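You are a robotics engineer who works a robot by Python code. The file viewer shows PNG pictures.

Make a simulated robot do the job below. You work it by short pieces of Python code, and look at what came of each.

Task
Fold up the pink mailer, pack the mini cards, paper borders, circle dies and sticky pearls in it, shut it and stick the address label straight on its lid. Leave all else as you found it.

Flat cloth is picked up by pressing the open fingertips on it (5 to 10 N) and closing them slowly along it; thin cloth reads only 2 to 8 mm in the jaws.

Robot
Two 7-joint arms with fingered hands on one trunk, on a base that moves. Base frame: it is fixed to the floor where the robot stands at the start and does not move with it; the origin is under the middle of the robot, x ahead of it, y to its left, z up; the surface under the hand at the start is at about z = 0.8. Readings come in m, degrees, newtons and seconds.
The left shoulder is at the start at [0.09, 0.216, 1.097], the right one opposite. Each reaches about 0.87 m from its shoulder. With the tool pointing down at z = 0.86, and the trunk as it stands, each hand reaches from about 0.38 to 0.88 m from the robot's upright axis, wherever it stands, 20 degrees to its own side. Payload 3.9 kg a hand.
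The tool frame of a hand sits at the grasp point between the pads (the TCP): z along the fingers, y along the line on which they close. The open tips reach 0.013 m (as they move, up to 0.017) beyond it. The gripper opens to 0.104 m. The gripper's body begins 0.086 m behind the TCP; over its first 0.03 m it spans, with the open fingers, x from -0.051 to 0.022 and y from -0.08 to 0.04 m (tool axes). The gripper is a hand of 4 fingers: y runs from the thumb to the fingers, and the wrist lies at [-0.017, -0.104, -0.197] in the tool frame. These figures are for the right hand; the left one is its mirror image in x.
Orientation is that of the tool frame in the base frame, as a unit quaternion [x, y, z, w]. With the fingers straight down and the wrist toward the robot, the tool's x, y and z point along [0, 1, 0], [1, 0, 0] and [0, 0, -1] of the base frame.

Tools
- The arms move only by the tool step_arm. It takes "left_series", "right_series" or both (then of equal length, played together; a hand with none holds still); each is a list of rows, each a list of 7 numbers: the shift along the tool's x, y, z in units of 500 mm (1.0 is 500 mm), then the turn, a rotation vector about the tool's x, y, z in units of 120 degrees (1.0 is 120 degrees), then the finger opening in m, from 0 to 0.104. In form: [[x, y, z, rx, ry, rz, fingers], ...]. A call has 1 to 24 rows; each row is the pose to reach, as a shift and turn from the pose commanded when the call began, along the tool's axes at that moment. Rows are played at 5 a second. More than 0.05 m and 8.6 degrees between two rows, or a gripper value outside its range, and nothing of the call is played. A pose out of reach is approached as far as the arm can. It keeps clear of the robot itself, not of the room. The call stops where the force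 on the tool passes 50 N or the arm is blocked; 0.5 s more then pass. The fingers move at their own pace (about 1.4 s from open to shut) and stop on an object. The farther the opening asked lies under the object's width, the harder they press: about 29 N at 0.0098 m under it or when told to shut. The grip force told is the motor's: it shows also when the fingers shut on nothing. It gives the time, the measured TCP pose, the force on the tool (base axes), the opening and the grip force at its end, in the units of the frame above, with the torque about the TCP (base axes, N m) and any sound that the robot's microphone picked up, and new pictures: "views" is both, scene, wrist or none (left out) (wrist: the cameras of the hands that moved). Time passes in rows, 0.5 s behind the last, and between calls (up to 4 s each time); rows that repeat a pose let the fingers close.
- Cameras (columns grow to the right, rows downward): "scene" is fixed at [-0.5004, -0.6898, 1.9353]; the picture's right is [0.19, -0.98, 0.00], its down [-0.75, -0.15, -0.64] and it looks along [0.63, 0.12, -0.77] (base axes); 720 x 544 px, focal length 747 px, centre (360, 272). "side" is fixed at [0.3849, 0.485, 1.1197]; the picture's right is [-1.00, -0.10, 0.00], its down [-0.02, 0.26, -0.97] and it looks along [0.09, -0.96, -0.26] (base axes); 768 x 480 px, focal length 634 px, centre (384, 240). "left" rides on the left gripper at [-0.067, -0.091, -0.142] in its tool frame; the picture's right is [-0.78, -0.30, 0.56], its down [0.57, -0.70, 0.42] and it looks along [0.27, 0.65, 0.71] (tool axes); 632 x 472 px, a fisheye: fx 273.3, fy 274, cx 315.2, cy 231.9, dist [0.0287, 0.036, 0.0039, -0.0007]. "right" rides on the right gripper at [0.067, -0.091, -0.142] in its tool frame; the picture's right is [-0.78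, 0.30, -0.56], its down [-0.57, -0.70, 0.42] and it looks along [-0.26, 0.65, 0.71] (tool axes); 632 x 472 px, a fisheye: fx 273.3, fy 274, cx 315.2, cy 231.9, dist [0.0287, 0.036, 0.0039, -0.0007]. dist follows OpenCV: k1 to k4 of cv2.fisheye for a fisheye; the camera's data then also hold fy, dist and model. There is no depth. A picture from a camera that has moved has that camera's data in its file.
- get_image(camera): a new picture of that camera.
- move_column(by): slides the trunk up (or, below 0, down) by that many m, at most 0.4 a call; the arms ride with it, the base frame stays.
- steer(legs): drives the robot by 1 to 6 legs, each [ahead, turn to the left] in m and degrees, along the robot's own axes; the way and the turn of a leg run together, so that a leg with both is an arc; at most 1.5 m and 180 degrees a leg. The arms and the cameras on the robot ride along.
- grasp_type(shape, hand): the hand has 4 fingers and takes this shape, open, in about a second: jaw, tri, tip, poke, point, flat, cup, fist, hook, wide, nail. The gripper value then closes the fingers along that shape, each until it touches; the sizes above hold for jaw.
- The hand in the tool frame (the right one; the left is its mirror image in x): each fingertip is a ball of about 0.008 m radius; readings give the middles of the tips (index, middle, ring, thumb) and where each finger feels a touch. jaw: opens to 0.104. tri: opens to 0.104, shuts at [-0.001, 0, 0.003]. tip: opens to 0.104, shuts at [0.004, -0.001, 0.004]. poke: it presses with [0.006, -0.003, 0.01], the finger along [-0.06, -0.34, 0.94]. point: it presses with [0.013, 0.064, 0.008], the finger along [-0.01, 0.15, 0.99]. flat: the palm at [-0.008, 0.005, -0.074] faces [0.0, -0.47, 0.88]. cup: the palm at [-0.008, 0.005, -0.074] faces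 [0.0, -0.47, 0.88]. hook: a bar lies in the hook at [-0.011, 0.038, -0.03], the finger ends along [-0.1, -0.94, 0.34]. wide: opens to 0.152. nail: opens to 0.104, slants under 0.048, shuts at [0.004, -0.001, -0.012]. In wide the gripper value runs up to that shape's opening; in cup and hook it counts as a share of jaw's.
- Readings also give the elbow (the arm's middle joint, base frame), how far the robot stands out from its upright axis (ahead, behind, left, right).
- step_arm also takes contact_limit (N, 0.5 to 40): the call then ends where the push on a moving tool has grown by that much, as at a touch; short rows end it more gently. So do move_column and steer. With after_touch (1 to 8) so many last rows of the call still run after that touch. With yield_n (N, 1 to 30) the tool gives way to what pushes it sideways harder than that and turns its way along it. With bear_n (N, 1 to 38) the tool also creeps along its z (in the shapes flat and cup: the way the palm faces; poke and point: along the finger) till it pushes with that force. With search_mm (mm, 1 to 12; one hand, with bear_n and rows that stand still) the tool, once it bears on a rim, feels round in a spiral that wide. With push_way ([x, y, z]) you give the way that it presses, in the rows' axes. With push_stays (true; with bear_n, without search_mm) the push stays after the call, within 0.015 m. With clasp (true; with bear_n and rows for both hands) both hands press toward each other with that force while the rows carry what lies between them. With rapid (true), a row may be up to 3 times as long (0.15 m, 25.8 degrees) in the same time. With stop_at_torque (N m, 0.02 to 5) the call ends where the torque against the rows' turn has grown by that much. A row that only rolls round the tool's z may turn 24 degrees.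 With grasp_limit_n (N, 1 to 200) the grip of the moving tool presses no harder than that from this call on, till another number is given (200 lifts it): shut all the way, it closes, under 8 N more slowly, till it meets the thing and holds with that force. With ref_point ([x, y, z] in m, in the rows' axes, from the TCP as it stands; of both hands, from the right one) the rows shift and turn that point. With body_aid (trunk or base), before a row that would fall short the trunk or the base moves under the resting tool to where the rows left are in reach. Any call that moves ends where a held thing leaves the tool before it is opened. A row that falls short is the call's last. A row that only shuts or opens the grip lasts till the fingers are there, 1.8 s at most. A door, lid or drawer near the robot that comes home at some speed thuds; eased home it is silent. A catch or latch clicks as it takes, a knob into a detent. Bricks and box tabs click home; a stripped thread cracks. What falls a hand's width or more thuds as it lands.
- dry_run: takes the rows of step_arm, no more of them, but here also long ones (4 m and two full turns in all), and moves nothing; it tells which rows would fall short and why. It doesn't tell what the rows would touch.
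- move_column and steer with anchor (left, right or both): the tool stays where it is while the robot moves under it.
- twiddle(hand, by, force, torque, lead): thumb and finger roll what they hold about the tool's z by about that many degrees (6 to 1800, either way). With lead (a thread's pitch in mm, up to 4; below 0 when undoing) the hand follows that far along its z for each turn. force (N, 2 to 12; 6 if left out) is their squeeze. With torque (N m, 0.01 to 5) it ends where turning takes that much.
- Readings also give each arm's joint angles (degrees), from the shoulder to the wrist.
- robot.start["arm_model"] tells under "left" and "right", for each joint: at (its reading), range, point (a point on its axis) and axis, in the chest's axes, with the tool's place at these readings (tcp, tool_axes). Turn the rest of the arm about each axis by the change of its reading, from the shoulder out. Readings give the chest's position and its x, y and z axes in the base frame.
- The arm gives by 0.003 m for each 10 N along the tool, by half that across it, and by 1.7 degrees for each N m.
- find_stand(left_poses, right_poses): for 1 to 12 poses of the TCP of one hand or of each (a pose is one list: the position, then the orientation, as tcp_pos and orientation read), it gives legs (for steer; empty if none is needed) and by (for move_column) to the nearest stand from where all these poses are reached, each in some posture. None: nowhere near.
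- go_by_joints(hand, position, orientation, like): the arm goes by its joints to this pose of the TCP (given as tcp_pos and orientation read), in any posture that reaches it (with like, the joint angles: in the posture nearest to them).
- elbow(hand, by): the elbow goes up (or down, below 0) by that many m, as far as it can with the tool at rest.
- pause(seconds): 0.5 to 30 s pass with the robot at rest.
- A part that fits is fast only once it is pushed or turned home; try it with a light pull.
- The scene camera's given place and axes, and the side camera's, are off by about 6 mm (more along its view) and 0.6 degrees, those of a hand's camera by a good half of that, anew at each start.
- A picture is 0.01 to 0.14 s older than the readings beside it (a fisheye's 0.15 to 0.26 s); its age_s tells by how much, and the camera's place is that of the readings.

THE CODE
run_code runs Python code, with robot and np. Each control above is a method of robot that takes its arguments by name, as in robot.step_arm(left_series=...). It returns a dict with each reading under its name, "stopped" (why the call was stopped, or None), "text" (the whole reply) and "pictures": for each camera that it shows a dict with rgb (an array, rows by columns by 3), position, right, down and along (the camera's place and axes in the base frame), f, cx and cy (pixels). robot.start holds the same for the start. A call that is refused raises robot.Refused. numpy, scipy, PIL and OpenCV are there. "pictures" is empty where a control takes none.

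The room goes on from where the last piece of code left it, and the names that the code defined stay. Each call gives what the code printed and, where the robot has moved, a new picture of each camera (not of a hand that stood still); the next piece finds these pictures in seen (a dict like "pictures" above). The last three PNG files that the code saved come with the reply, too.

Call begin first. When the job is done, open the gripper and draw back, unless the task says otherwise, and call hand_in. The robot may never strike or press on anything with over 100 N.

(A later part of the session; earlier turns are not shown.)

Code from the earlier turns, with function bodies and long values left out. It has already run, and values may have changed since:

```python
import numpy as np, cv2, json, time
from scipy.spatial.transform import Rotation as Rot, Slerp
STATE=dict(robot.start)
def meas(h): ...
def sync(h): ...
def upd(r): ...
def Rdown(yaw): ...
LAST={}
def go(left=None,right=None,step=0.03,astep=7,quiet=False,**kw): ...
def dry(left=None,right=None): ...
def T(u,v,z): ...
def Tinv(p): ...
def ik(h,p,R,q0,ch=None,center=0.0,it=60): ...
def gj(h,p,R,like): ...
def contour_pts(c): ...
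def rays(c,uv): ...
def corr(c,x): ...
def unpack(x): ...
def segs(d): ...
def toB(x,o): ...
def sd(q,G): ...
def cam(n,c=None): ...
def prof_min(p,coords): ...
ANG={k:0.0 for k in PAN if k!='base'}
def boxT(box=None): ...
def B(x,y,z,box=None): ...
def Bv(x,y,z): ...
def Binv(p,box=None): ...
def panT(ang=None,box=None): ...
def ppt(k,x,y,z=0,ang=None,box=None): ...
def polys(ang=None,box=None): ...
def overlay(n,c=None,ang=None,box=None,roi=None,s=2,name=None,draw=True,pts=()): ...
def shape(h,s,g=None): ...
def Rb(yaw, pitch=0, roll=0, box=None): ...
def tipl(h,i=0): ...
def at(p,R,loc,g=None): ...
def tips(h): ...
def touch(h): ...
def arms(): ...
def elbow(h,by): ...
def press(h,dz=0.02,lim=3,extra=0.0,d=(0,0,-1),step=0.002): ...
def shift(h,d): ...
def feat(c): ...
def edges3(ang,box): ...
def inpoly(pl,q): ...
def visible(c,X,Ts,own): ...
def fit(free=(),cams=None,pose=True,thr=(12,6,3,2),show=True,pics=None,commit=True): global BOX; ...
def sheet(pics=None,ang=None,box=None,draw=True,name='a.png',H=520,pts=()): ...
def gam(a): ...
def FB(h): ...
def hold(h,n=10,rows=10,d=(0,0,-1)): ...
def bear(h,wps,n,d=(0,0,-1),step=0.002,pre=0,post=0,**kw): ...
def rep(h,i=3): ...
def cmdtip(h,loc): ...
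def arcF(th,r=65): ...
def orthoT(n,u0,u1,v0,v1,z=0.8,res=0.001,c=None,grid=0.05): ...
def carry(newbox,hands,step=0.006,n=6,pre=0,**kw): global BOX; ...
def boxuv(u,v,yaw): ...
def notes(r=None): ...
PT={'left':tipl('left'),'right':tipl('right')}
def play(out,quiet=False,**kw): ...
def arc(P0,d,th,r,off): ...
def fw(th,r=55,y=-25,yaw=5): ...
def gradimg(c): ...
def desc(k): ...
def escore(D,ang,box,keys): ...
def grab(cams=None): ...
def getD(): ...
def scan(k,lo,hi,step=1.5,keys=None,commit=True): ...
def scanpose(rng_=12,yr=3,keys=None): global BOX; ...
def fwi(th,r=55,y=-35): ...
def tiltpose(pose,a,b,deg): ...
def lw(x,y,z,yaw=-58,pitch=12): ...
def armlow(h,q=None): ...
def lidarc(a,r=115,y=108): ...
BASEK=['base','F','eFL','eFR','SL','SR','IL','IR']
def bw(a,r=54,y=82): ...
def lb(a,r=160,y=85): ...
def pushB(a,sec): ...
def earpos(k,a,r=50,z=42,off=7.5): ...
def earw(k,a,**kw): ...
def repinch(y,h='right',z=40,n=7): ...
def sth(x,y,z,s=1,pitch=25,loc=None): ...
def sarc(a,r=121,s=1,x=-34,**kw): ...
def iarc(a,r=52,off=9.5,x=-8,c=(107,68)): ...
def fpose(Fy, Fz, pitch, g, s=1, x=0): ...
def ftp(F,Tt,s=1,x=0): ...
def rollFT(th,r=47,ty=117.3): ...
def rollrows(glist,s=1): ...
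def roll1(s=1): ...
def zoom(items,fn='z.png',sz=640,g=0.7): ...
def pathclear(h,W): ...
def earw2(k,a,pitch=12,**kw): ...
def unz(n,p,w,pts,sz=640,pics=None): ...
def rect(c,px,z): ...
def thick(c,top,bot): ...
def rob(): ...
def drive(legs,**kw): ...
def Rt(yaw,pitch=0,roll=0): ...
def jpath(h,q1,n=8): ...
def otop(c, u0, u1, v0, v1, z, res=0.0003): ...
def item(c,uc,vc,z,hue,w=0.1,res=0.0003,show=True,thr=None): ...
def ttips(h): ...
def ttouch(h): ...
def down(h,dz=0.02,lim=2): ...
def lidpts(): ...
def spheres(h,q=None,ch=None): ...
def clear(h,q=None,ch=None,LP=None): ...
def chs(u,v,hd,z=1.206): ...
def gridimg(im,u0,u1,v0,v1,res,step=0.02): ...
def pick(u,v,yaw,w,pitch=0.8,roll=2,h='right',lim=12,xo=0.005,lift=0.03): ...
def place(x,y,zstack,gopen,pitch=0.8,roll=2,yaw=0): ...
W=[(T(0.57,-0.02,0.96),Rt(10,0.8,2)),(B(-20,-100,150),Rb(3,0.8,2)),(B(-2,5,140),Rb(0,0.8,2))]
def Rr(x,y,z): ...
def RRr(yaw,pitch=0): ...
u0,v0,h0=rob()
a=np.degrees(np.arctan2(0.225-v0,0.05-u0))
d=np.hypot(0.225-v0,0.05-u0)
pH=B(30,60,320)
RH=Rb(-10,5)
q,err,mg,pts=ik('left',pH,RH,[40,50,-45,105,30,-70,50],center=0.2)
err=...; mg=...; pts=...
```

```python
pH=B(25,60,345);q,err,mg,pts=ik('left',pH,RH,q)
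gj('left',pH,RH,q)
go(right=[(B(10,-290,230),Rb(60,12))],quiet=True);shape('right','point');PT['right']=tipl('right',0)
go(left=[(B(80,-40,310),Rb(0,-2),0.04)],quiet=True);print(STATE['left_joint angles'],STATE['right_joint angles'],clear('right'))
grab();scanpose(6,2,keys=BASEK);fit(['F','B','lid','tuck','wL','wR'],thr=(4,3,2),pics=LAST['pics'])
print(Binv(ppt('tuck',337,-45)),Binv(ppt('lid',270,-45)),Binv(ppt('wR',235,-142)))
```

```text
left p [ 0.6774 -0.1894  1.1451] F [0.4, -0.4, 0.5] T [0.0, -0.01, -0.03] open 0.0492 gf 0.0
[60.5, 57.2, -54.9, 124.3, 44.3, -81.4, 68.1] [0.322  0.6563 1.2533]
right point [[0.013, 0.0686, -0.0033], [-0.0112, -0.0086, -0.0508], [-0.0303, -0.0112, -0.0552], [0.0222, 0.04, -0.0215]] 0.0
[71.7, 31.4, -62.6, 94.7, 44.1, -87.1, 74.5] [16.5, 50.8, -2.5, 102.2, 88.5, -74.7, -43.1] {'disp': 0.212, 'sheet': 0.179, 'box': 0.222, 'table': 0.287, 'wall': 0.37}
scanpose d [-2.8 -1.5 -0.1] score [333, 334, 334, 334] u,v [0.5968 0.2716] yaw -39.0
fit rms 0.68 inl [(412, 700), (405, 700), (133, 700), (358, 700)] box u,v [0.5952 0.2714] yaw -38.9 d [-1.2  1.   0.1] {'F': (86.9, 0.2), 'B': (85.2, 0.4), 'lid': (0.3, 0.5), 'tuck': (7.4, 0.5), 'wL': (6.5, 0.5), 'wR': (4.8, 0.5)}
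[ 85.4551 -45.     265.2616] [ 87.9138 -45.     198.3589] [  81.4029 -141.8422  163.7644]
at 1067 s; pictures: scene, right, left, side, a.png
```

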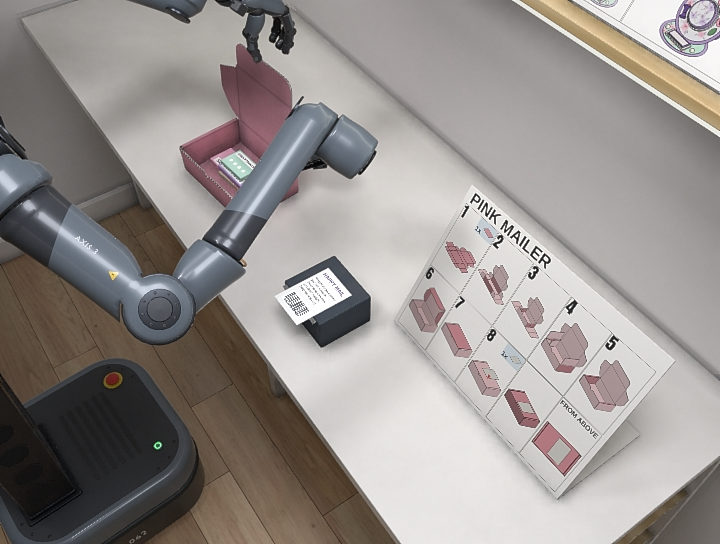

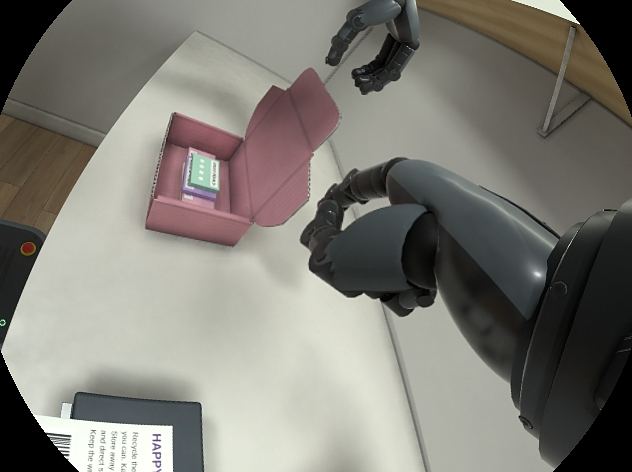

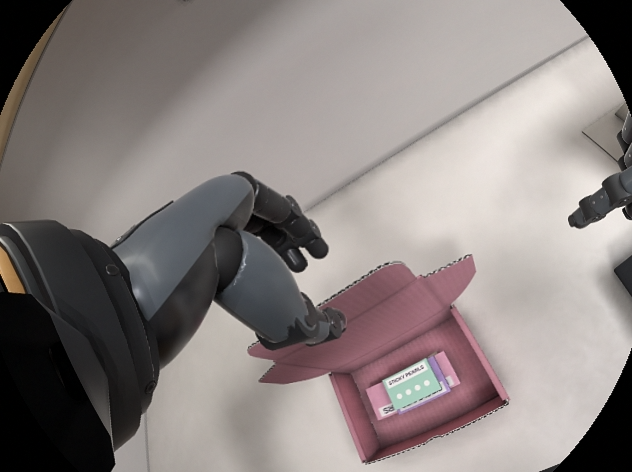

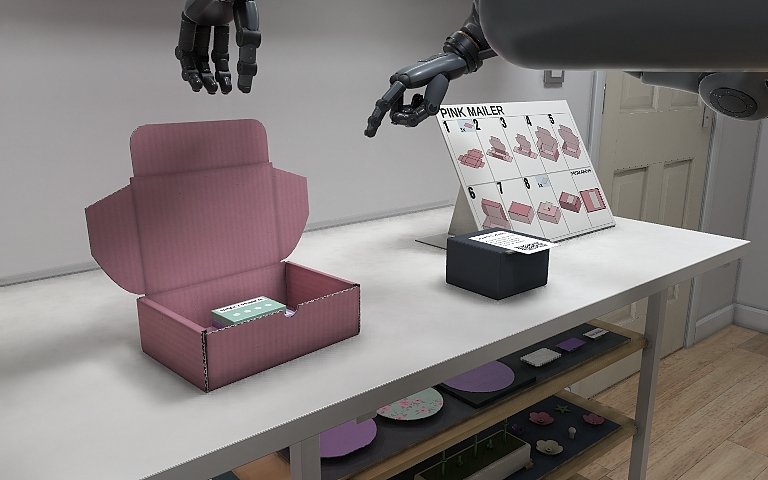

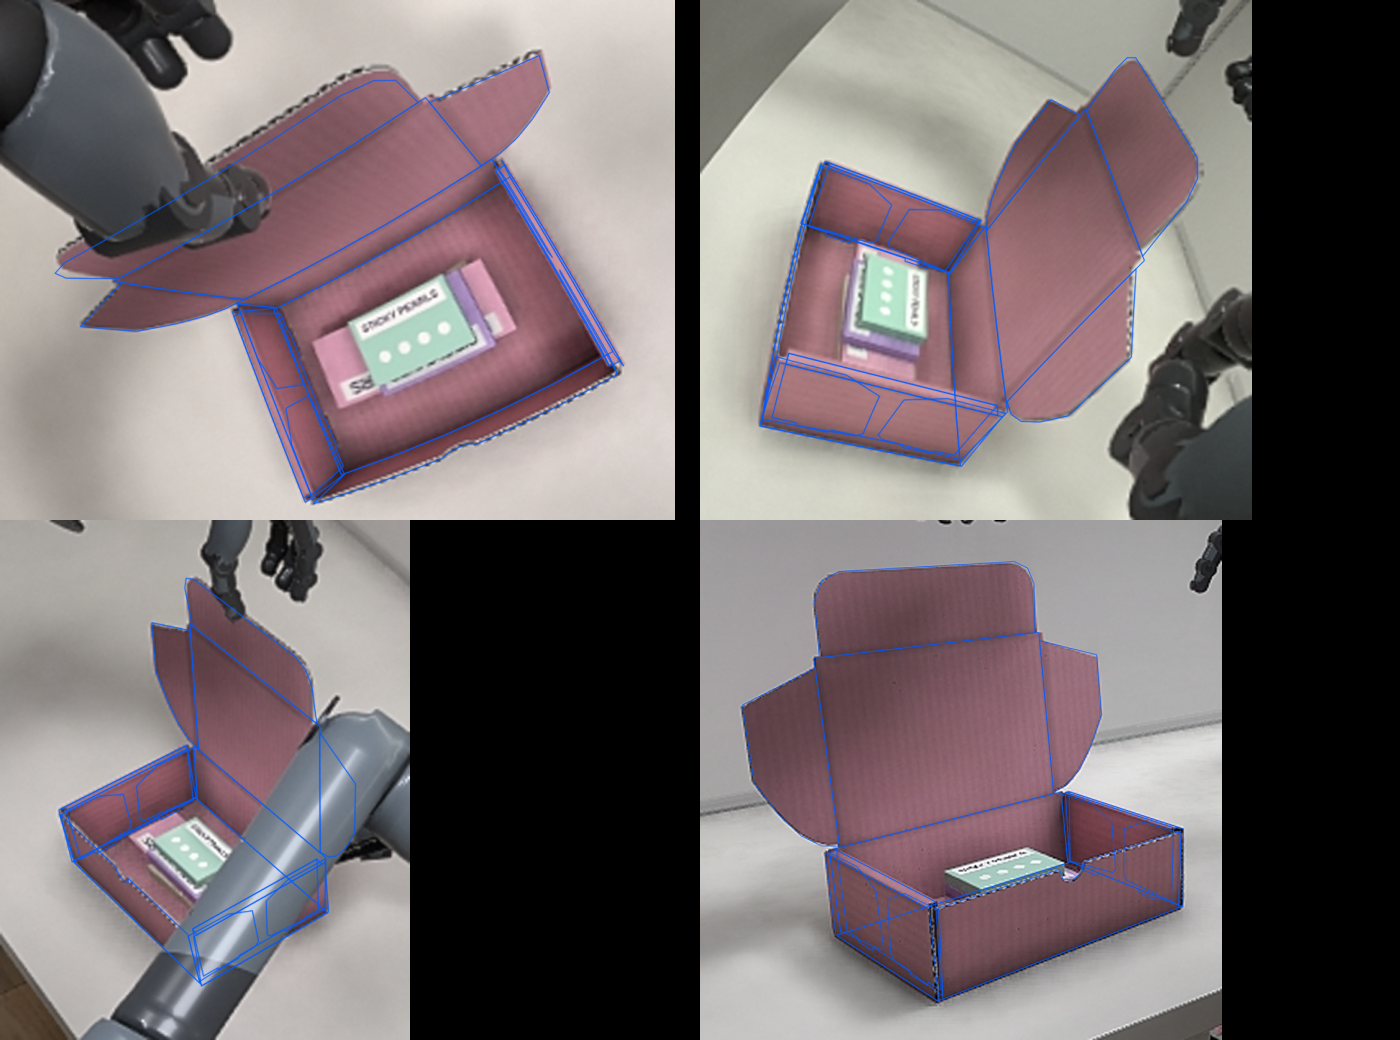

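```python
R=Rb(0,-2)
go(left=[(B(89,-45,290),R,0.04)],step=0.015,quiet=True)
go(left=[(B(89,-45,230),R,0.04)],step=0.008,quiet=True,contact_limit=2);rep('left',1)
go(left=[(B(88,-45,199),R,0.04)],step=0.004,quiet=True,contact_limit=1.5);rep('left',1);print(tips('left'))
print(STATE['right_fingertips'])
grab();zoom([('right',B(85,-45,230),80),('side',B(85,-45,230),80),('left',B(85,-45,230),160),('scene',B(85,-45,230),60)],g=0.8)
```

```text
left tip [119.2 -31.5 224.3] F [-0.1  0.1  0.2] touch None open 0.0399 
left tip [116.3 -33.6 194.1] F [-0.1 -0.8  0.3] touch None open 0.0399 
[[116.1 -53.5 194.1]
 [116.3 -33.6 194.1]
 [115.8 -13.6 197.3]
 [ 58.2 -45.  197.6]]
[[0.0133, 0.0619, -0.0006], [-0.0106, -0.0066, -0.0565], [-0.0305, -0.01, -0.0611], [0.0192, 0.0301, -0.0259]]
at 1074 s; pictures: scene, left, side, z.png
```

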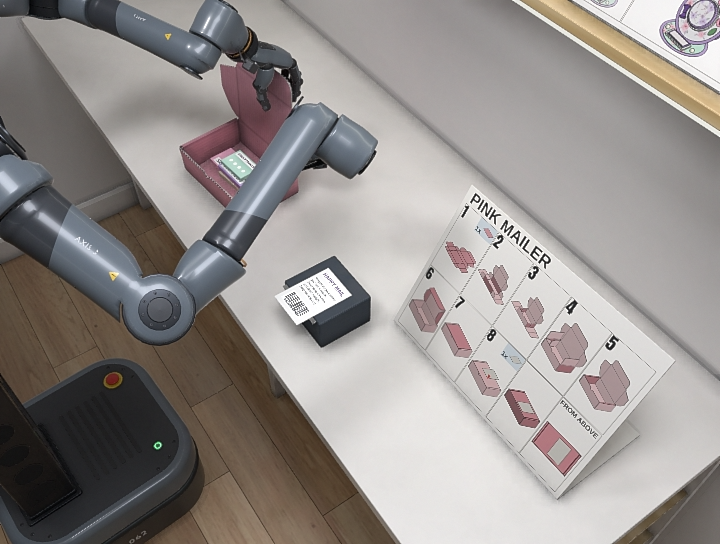

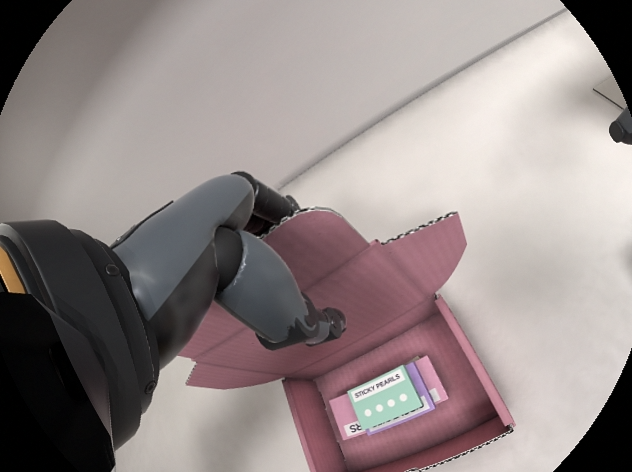

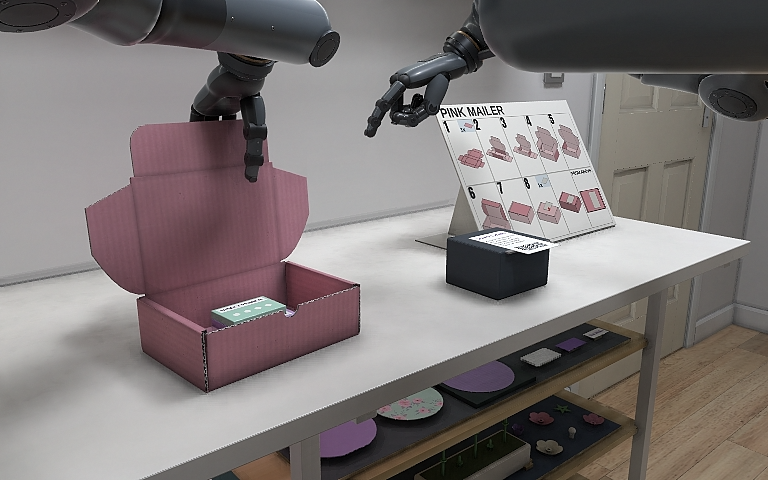

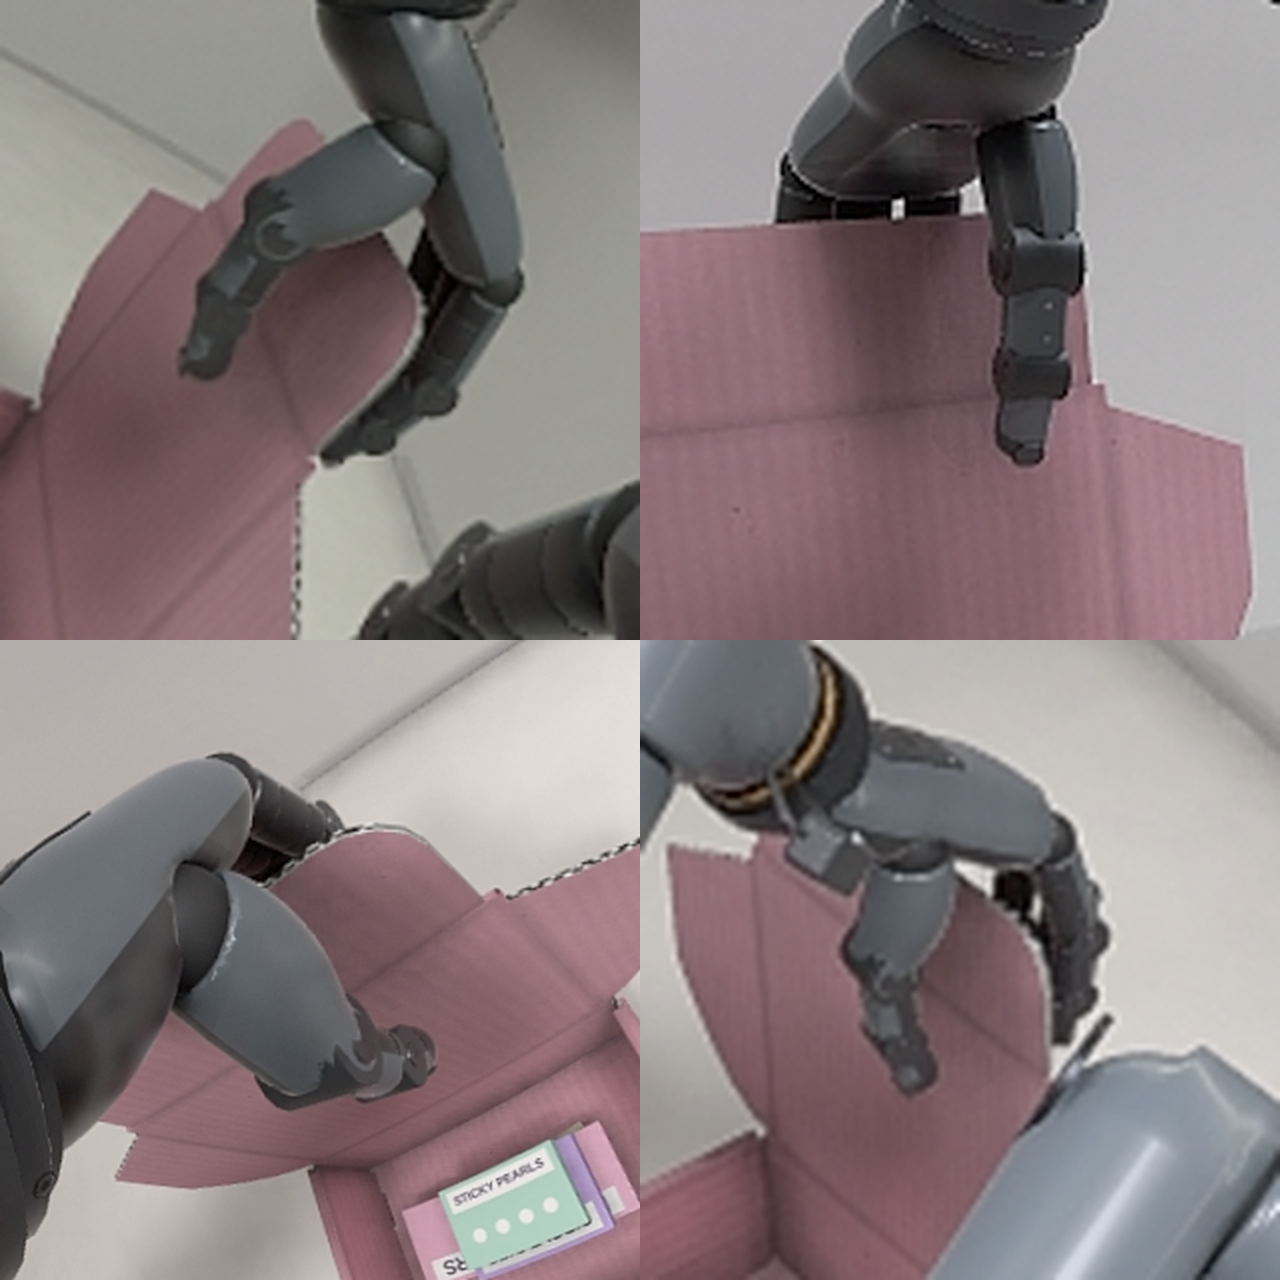

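```python
go(left=[(None,None,g) for g in (0.03,0.02,0.012,0.006,0.0,0.0,0.0)],grasp_limit_n=26,quiet=True);rep('left',1)
go(left=[shift('left',(0,0,-0.0015))]*2,quiet=True);rep('left',1)
PT['right']=tipl('right',0)
def wingw(h,a,r=44,z=160,off=7.5,X0=85.5,pitch=15):
    sy=1 if h=='left' else -1;t=np.radians(a)
    q=np.array([X0,97*sy])+r*np.array([-np.sin(t),sy*np.cos(t)])+off*np.array([np.cos(t),sy*np.sin(t)])
    return at(B(q[0],q[1],z),Rb(-sy*np.interp(a,[0,60,115],[88,72,58]),pitch),PT[h])
R0=Rb(88,15)
W=[at(B(95,-215,190),R0,PT['right']),at(B(104,-175,162),R0,PT['right']),wingw('right',-12)]
pathclear('right',W+[wingw('right',a) for a in (30,60,90,118)])
go(right=W[:1],quiet=True);go(right=W[1:],step=0.01,quiet=True,contact_limit=3);rep('right',0)
grab();scanpose(6,3,keys=BASEK);fit(['F','B','lid','tuck','wL','wR'],thr=(4,3,2),pics=LAST['pics'])
print(Binv(ppt('lid',235,-97)),Binv(ppt('wR',235,-142)))
```

```text
NOTE ['stopped in row 4 (left hand): the held thing left the tool; the commanded pose is now the measured one']
left tip [ 97.9 -33.3 196.4] F [-0.4  0.8 -0.3] touch [[91.2, -53.0, 196.5], [90.9, -33.4, 197.0], [91.7, -14.9, 200.0], [87.7, -44.7, 198.2]] open 0.0097 stopped in row 4 (left hand): the held thing left the tool; the commanded pose is now the measured one
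left tip [ 97.5 -34.  196.4] F [-0.   0.4  0.3] touch [[91.6, -53.3, 198.0], [91.8, -33.9, 197.4], [92.0, -14.5, 198.9], [88.9, -44.2, 198.4]] open 0.0064 
[65, 32, -18, 21, 91, -95, -98] err 0.002 mg 19 {'disp': 0.193, 'sheet': 0.042, 'box': 0.172, 'table': 0.23, 'wall': 0.228}
[56, 30, -18, 37, 91, -90, -90] err 0.012 mg 25 {'disp': 0.169, 'sheet': 0.068, 'box': 0.123, 'table': 0.205, 'wall': 0.237}
[58, 27, -19, 34, 91, -87, -89] err 0.000 mg 28 {'disp': 0.166, 'sheet': 0.097, 'box': 0.094, 'table': 0.199, 'wall': 0.231}
[37, 35, -16, 70, 90, -80, -70] err 0.000 mg 35 {'disp': 0.159, 'sheet': 0.111, 'box': 0.09, 'table': 0.199, 'wall': 0.285}
[26, 37, -16, 87, 85, -72, -57] err 0.000 mg 43 {'disp': 0.153, 'sheet': 0.146, 'box': 0.085, 'table': 0.199, 'wall': 0.331}
[20, 37, -17, 99, 77, -65, -45] err 0.000 mg 45 {'disp': 0.16, 'sheet': 0.185, 'box': 0.081, 'table': 0.199, 'wall': 0.364}
[17, 36, -20, 105, 68, -60, -34] err 0.000 mg 39 {'disp': 0.168, 'sheet': 0.219, 'box': 0.075, 'table': 0.199, 'wall': 0.378}
!! right off by 0.0612 m 0.2 deg
5, -0.01, -0.0611], [0.0192, 0.0301, -0.0259]]
right_joint angles: [62.6, 30.8, -19.2, 24.3, 92.2, -92.8, -95.6]
right_elbow: [0.2624, -0.3313, 1.2124]
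right hand out of reach, approached as far as the arm can: row 3 (row 3: the arm is stretched; short by 0.01 m and 0.0 degrees)
right joints allow a turn about the tool's z of: [210.0, 0.0]
trunk travel left (down, up): [-0.741, 0.199]
robot x, y, heading: [0.195, 0.1307, -40.4]
stands out: [0.724, 0.239, 0.341, 0.448]
chest position: [0.1938, 0.1305, 1.2855]
chest axes: [[0.7594, -0.6506, 0.0001], [0.6506, 0.7594, -0.0001], [0.0, 0.0002, 1.0]]
NOTE ['right hand out of reach, approached as far as the arm can: row 3 (row 3: the arm is stretched; short by 0.01 m and 0.0 degrees)']
right tip [  96.5 -196.2  179.6] F [ 0.  -0.4  0.8] touch None open 0.096 
scanpose d [0.6 0.4 0.1] score [348, 346, 348, 346] u,v [0.5953 0.2722] yaw -38.8
fit rms 0.69 inl [(467, 700), (368, 516), (63, 700), (326, 700)] box u,v [0.5971 0.2709] yaw -39.0 d [ 0.4 -2.1 -0.2] {'F': (85.4, 0.2), 'B': (87.6, 0.3), 'lid': (-3.6, 0.4), 'tuck': (2.3, 0.4), 'wL': (6.6, 0.4), 'wR': (2.6, 0.4)}
[ 85.0863 -97.     163.3962] [  83.0448 -141.9532  163.6124]
at 1081 s; pictures: scene, right, left, side, a.png
```

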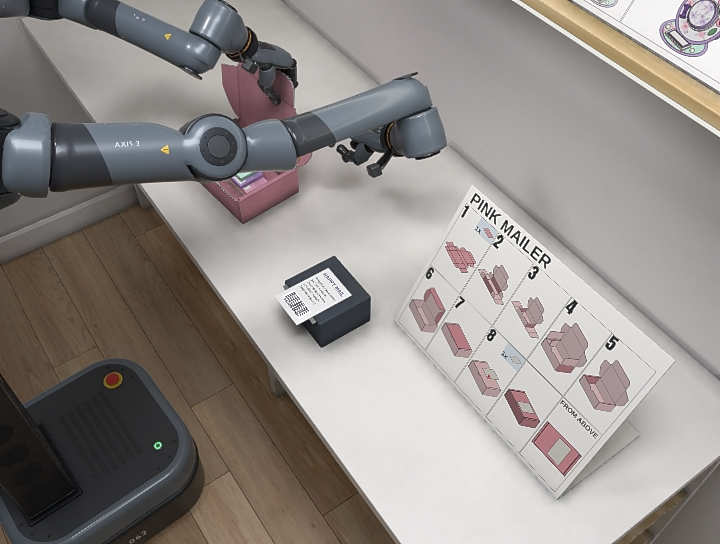

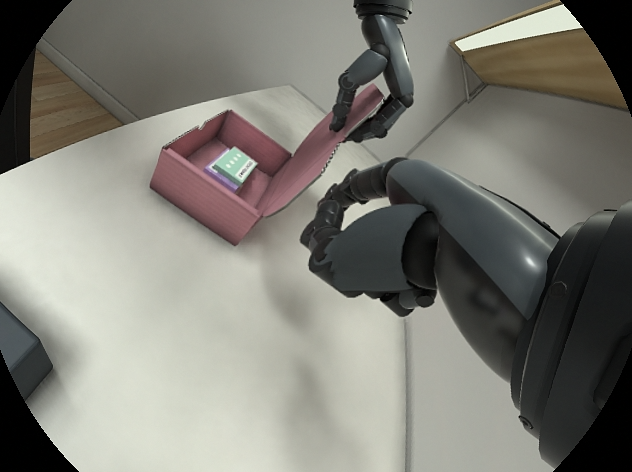

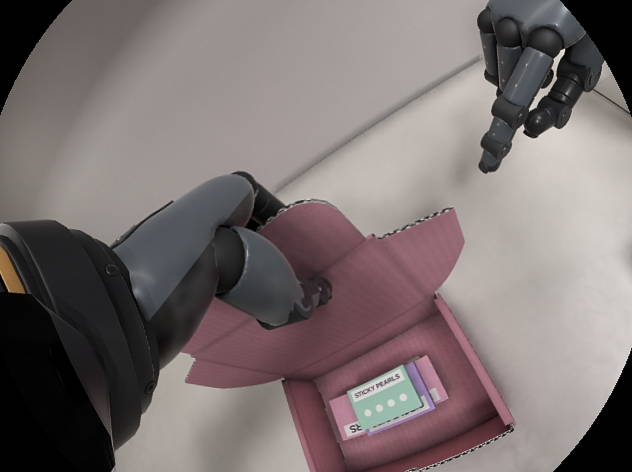

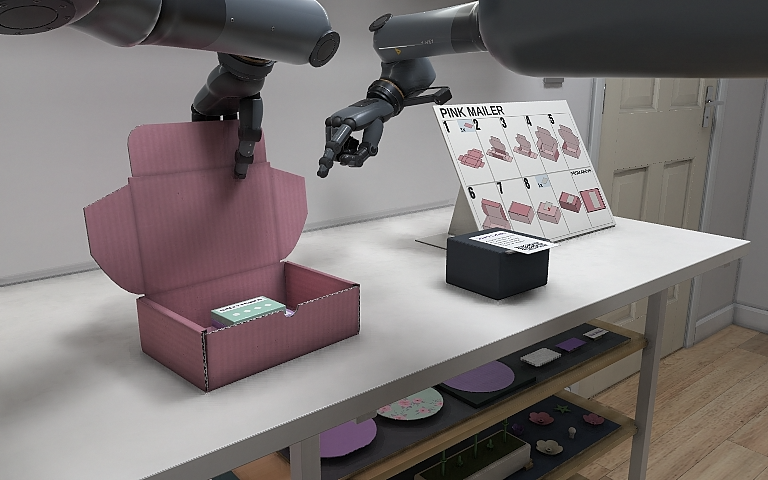

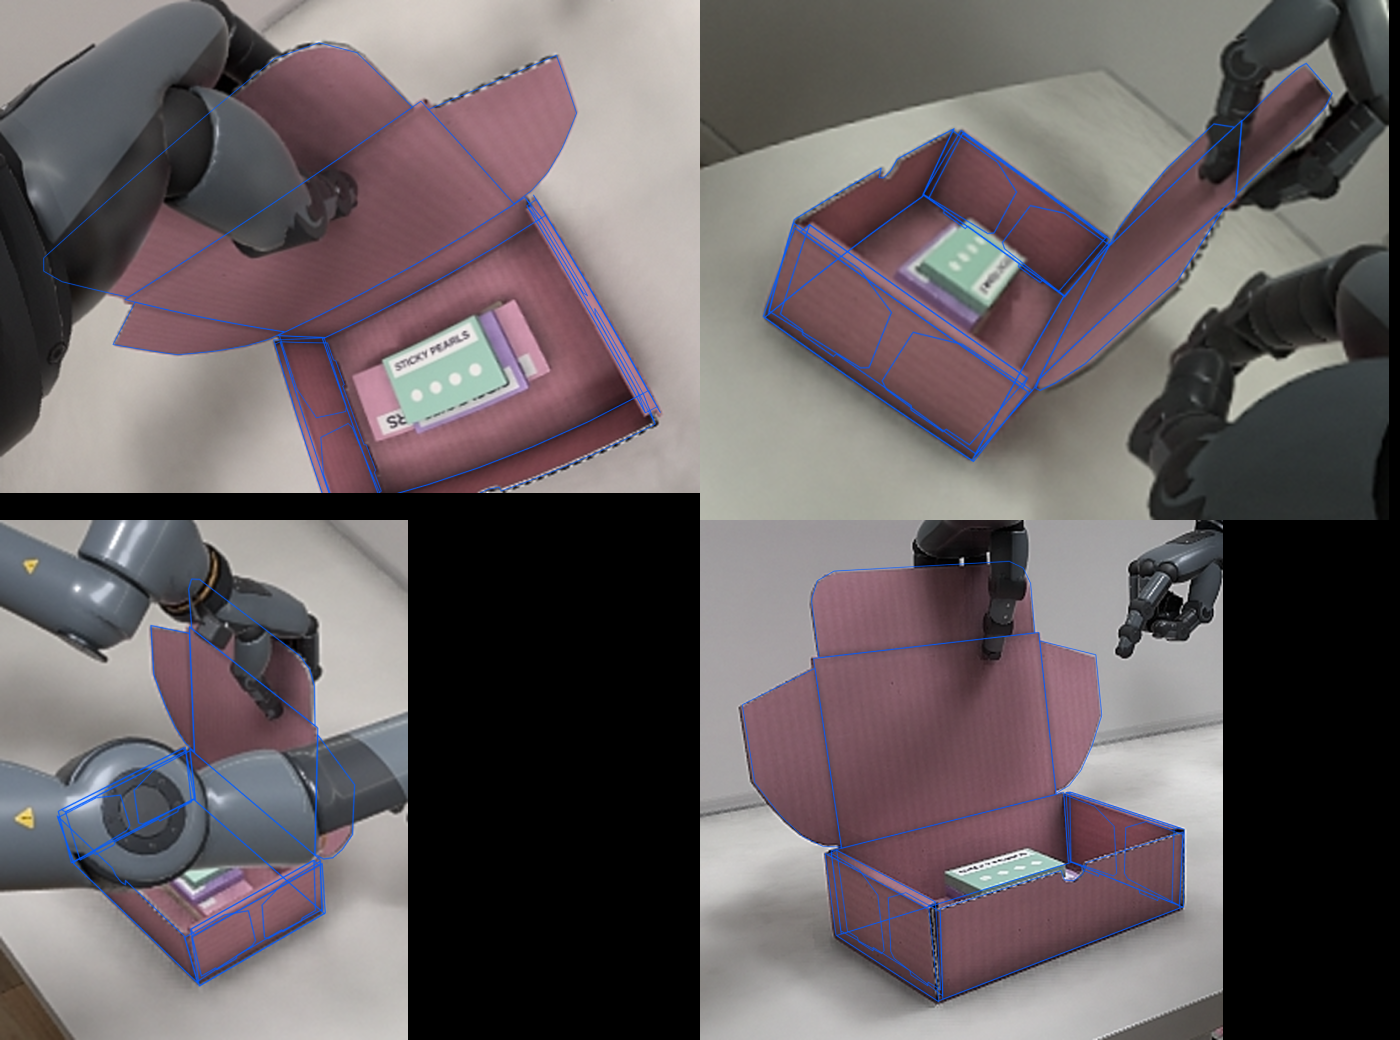

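```python
sync('right')
go(left=[(None,None,0.0)]*4,grasp_limit_n=26,quiet=True);rep('left',1);print(STATE['left_grip_force'])
def wingw(h,a,r=44,z=160,off=7.5,X0=85.5,pitch=12):
    sy=1 if h=='left' else -1;t=np.radians(a)
    q=np.array([X0,97*sy])+r*np.array([-np.sin(t),sy*np.cos(t)])+off*np.array([np.cos(t),sy*np.sin(t)])
    return at(B(q[0],q[1],z),Rb(-sy*np.interp(a,[0,60,115],[72,66,58]),pitch),PT[h])
R0=Rb(72,12)
W=[at(B(98,-195,180),R0,PT['right']),at(B(106,-170,162),R0,PT['right']),wingw('right',-12)]
pathclear('right',W+[wingw('right',a) for a in (30,60,90,118)]);print(dry(right=W)['text'])
```

```text
left tip [ 95.5 -32.8 196.2] F [0.6 1.5 4. ] touch [[89.8, -51.9, 196.7], [89.6, -32.5, 196.7], [89.5, -14.1, 198.9], [86.2, -43.9, 198.5]] open 0.0063 
26.3
[39, 41, -17, 69, 91, -78, -65] err 0.000 mg 37 {'disp': 0.176, 'sheet': 0.082, 'box': 0.147, 'table': 0.226, 'wall': 0.279}
[40, 38, -19, 66, 89, -76, -65] err 0.000 mg 39 {'disp': 0.168, 'sheet': 0.092, 'box': 0.117, 'table': 0.208, 'wall': 0.273}
[39, 36, -20, 71, 87, -73, -61] err 0.000 mg 42 {'disp': 0.173, 'sheet': 0.119, 'box': 0.088, 'table': 0.206, 'wall': 0.278}
[29, 40, -19, 85, 85, -70, -54] err 0.000 mg 45 {'disp': 0.159, 'sheet': 0.139, 'box': 0.092, 'table': 0.206, 'wall': 0.318}
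[24, 41, -19, 94, 82, -66, -46] err 0.000 mg 49 {'disp': 0.158, 'sheet': 0.166, 'box': 0.09, 'table': 0.206, 'wall': 0.345}
[20, 41, -21, 102, 75, -62, -37] err 0.000 mg 42 {'disp': 0.168, 'sheet': 0.198, 'box': 0.085, 'table': 0.206, 'wall': 0.366}
[19, 40, -23, 105, 68, -59, -29] err 0.000 mg 39 {'disp': 0.178, 'sheet': 0.224, 'box': 0.077, 'table': 0.206, 'wall': 0.374}
every row is in reach
right fingertips at the last pose, as now bent (base frame): [[0.608, -0.397, 0.959], [0.555, -0.46, 0.999], [0.562, -0.478, 1.004], [0.574, -0.412, 0.978]]
at 1083 s; pictures: scene, side
```

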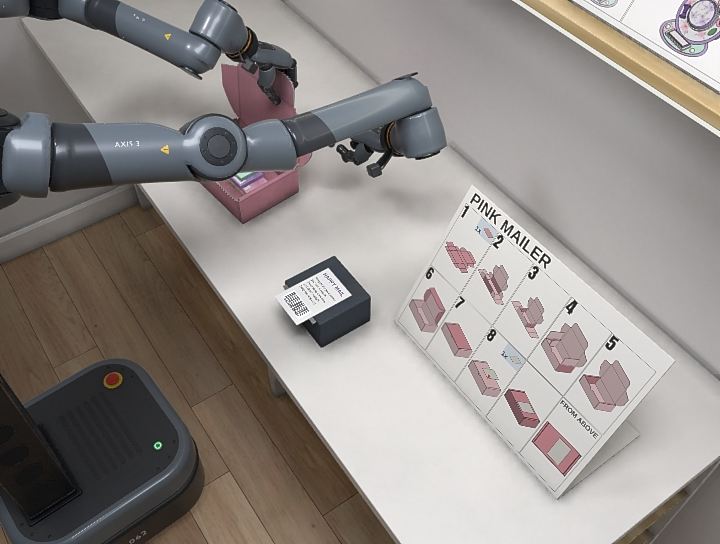

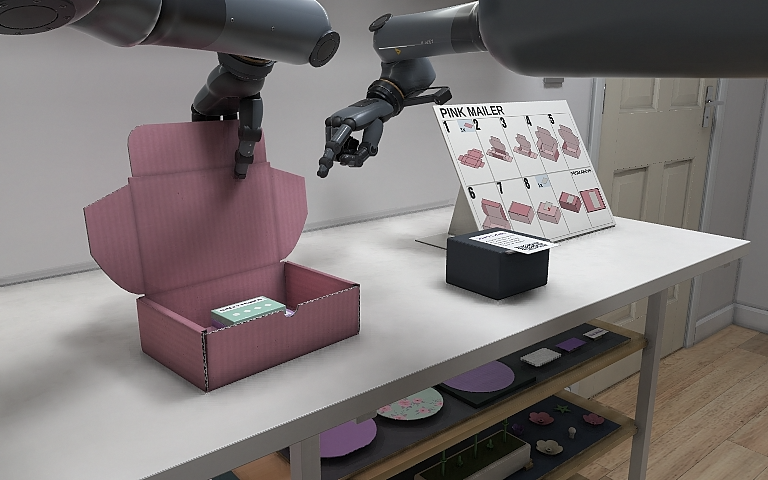

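```python
go(right=W[:1],quiet=True);sync('right');go(right=W[:1],quiet=True);rep('right',0)
go(right=W[1:],step=0.01,quiet=True);rep('right',0)
go(right=[wingw('right',a) for a in (0,10,20,30,45,60)],step=0.006,quiet=True);rep('right',0);print(FB('left'),touch('left'))
ANG['wR']=55
grab();scanpose(8,6,keys=BASEK);scan('lid',-15,15,keys=['lid','tuck']);scan('wR',20,80);fit(['F','B','lid','tuck','wL','wR'],thr=(4,3,2),pics=LAST['pics'])
```

```text
right tip [  97.9 -196.8  178.7] F [-0.1 -0.6 -0.2] touch None open 0.096 
right tip [ 102.1 -139.2  160.6] F [ 0.7  0.3 -0.4] touch None open 0.096 
right tip [  50.7 -127.7  157.7] F [ 1.3 -2.1  0.4] touch [[48.4, -120.3, 161.6], None, None, None] open 0.096 
[-0.6  0.9  3.5] [[87.9, -52.7, 198.6], [87.7, -34.6, 196.3], [87.9, -15.2, 199.3], [85.9, -45.8, 199.2]]
scanpose d [-1.1  2.2  0.3] score [358, 357, 357, 357] u,v [0.5947 0.2717] yaw -38.7
scan lid [(-3.0, 102.6)] median 63.0
scan wR [(57.5, 41.3), (44.0, 27.5), (72.5, 26.7)] median 26.3
fit rms 0.67 inl [(400, 700), (497, 700), (92, 700), (341, 700)] box u,v [0.5937 0.2711] yaw -39.0 d [-1.2  0.3 -0.3] {'F': (87.3, 0.2), 'B': (85.5, 0.2), 'lid': (-0.7, 0.3), 'tuck': (0.5, 0.4), 'wL': (6.5, 0.3), 'wR': (56.9, 0.3)}
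at 1090 s; pictures: scene, right, side, a.png
```

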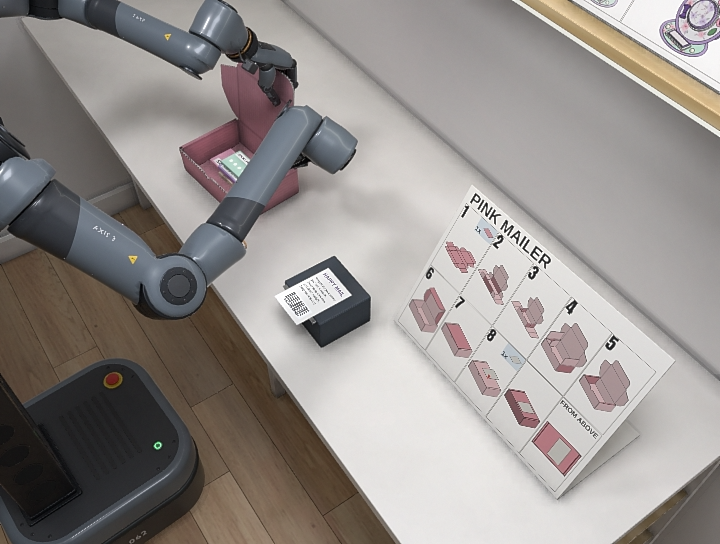

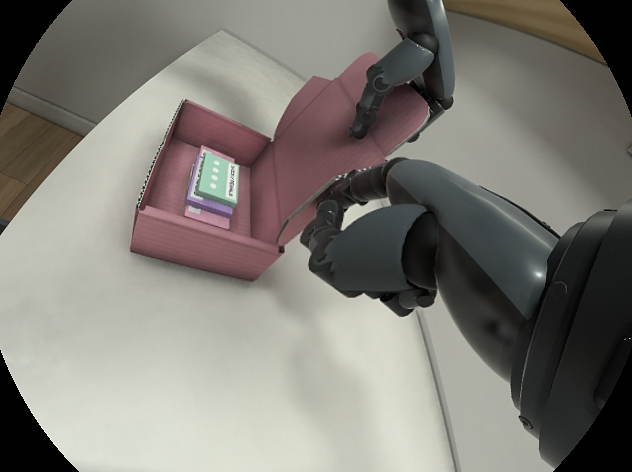

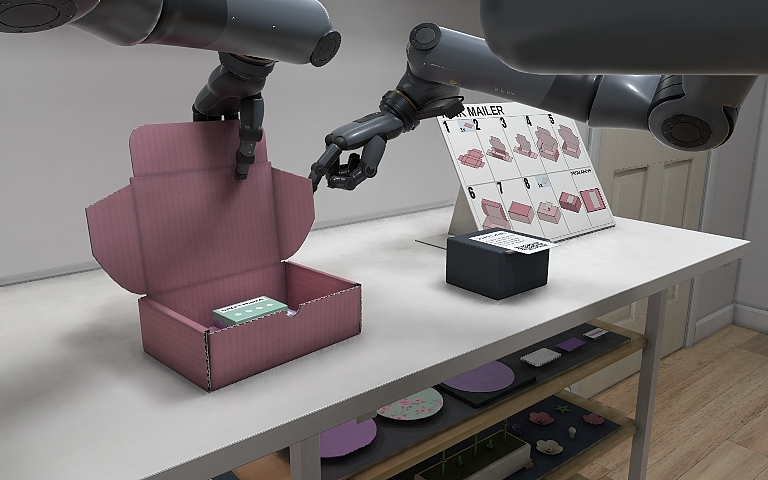

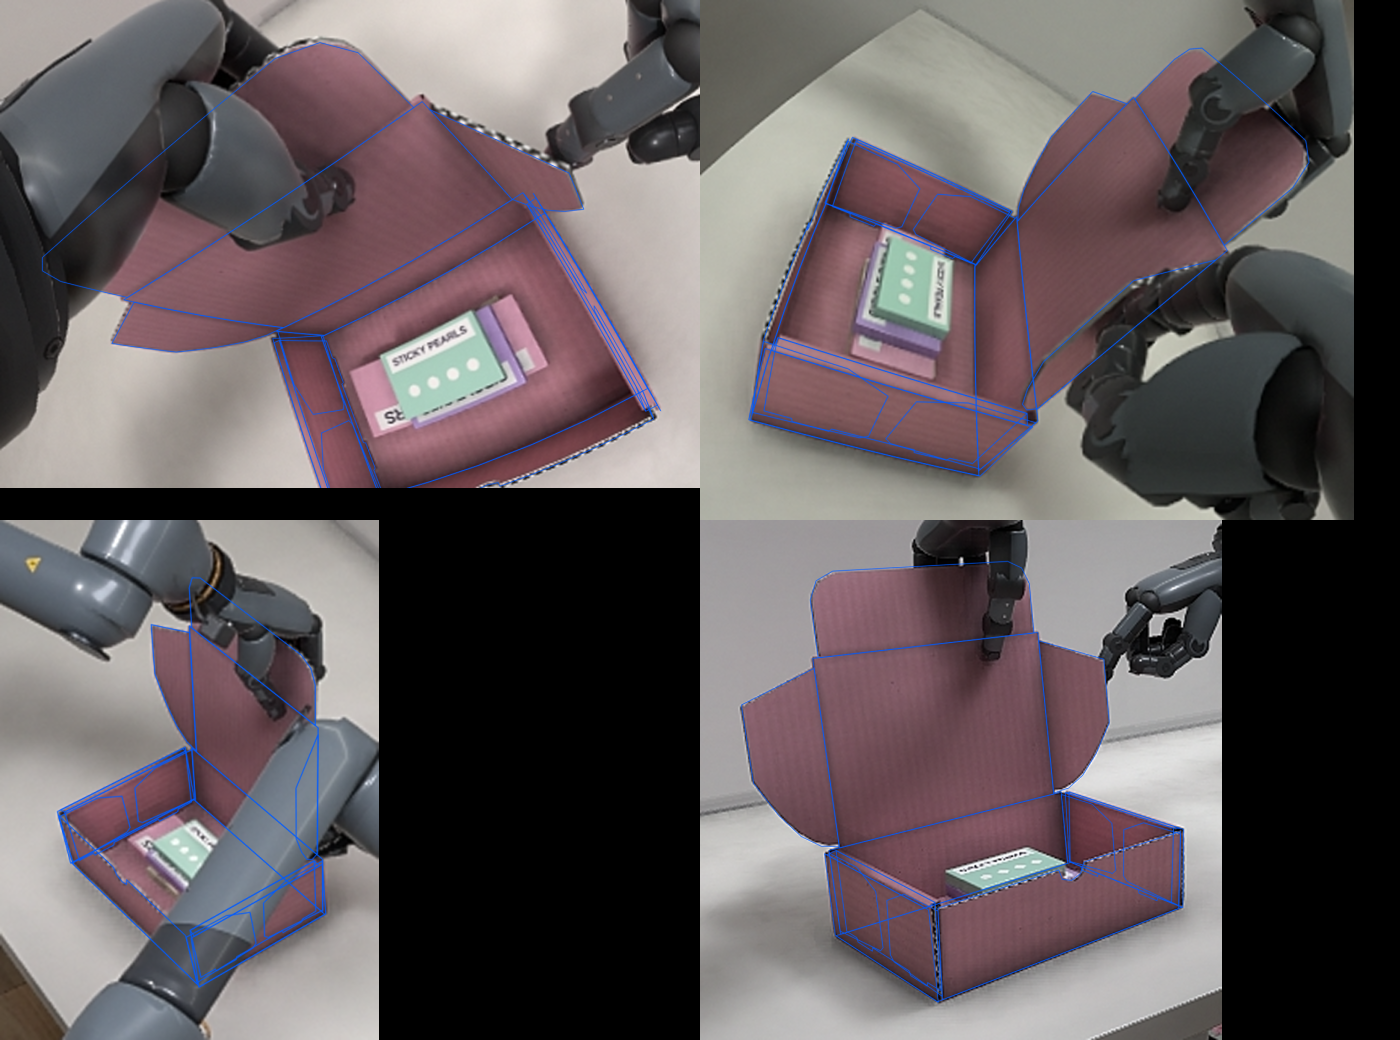

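```python
go(right=[wingw('right',a) for a in (70,80,90,100,110,118)],step=0.006,quiet=True);rep('right',0);print(FB('left'))
ANG['wR']=113
grab();scanpose(6,4,keys=BASEK);scan('wR',95,130);fit(['B','lid','wR'],thr=(4,3,2),pics=LAST['pics'],show=False)
upd(robot.pause(seconds=3))
go(right=[wingw('right',a) for a in (105,90,78,70)]+[at(B(45,-160,180),Rb(62,12),PT['right'])],step=0.012,quiet=True)
grab();scanpose(6,4,keys=BASEK);scan('wR',65,110);fit(['F','B','lid','tuck','wL','wR'],thr=(4,3,2),pics=LAST['pics'])
```

```text
right tip [ 43.5 -83.8 160. ] F [ 0.2 -1.2  0.5] touch [[47.4, -78.3, 155.4], None, None, None] open 0.096 
[0.9 0.5 2.3]
scanpose d [1.5 0.2 0.1] score [379, 379, 379, 379] u,v [0.5946 0.2723] yaw -38.8
scan wR [(116.0, 35.0), (129.5, 22.8)] median 23.0
fit rms 0.77 inl [(435, 700), (390, 700), (100, 700), (299, 700)] box u,v [0.5939 0.2705] yaw -38.9 d [-1.8 -0.8 -0. ] {'B': (85.9, 0.3), 'lid': (-2.0, 0.4), 'wR': (115.0, 0.4)}
scanpose d [ 0.5 -1.3  0.3] score [367, 366, 366, 366] u,v [0.5952 0.2699] yaw -38.6
scan wR [(89.0, 56.5), (108.5, 40.0)] median 41.8
fit rms 0.76 inl [(437, 700), (463, 700), (100, 700), (328, 700)] box u,v [0.5946 0.2702] yaw -38.6 d [-0.2  0.6 -0. ] {'F': (86.3, 0.2), 'B': (85.7, 0.3), 'lid': (-1.5, 0.4), 'tuck': (1.7, 0.4), 'wL': (6.4, 0.3), 'wR': (84.4, 0.2)}
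at 1098 s; pictures: scene, right, side, a.png
```

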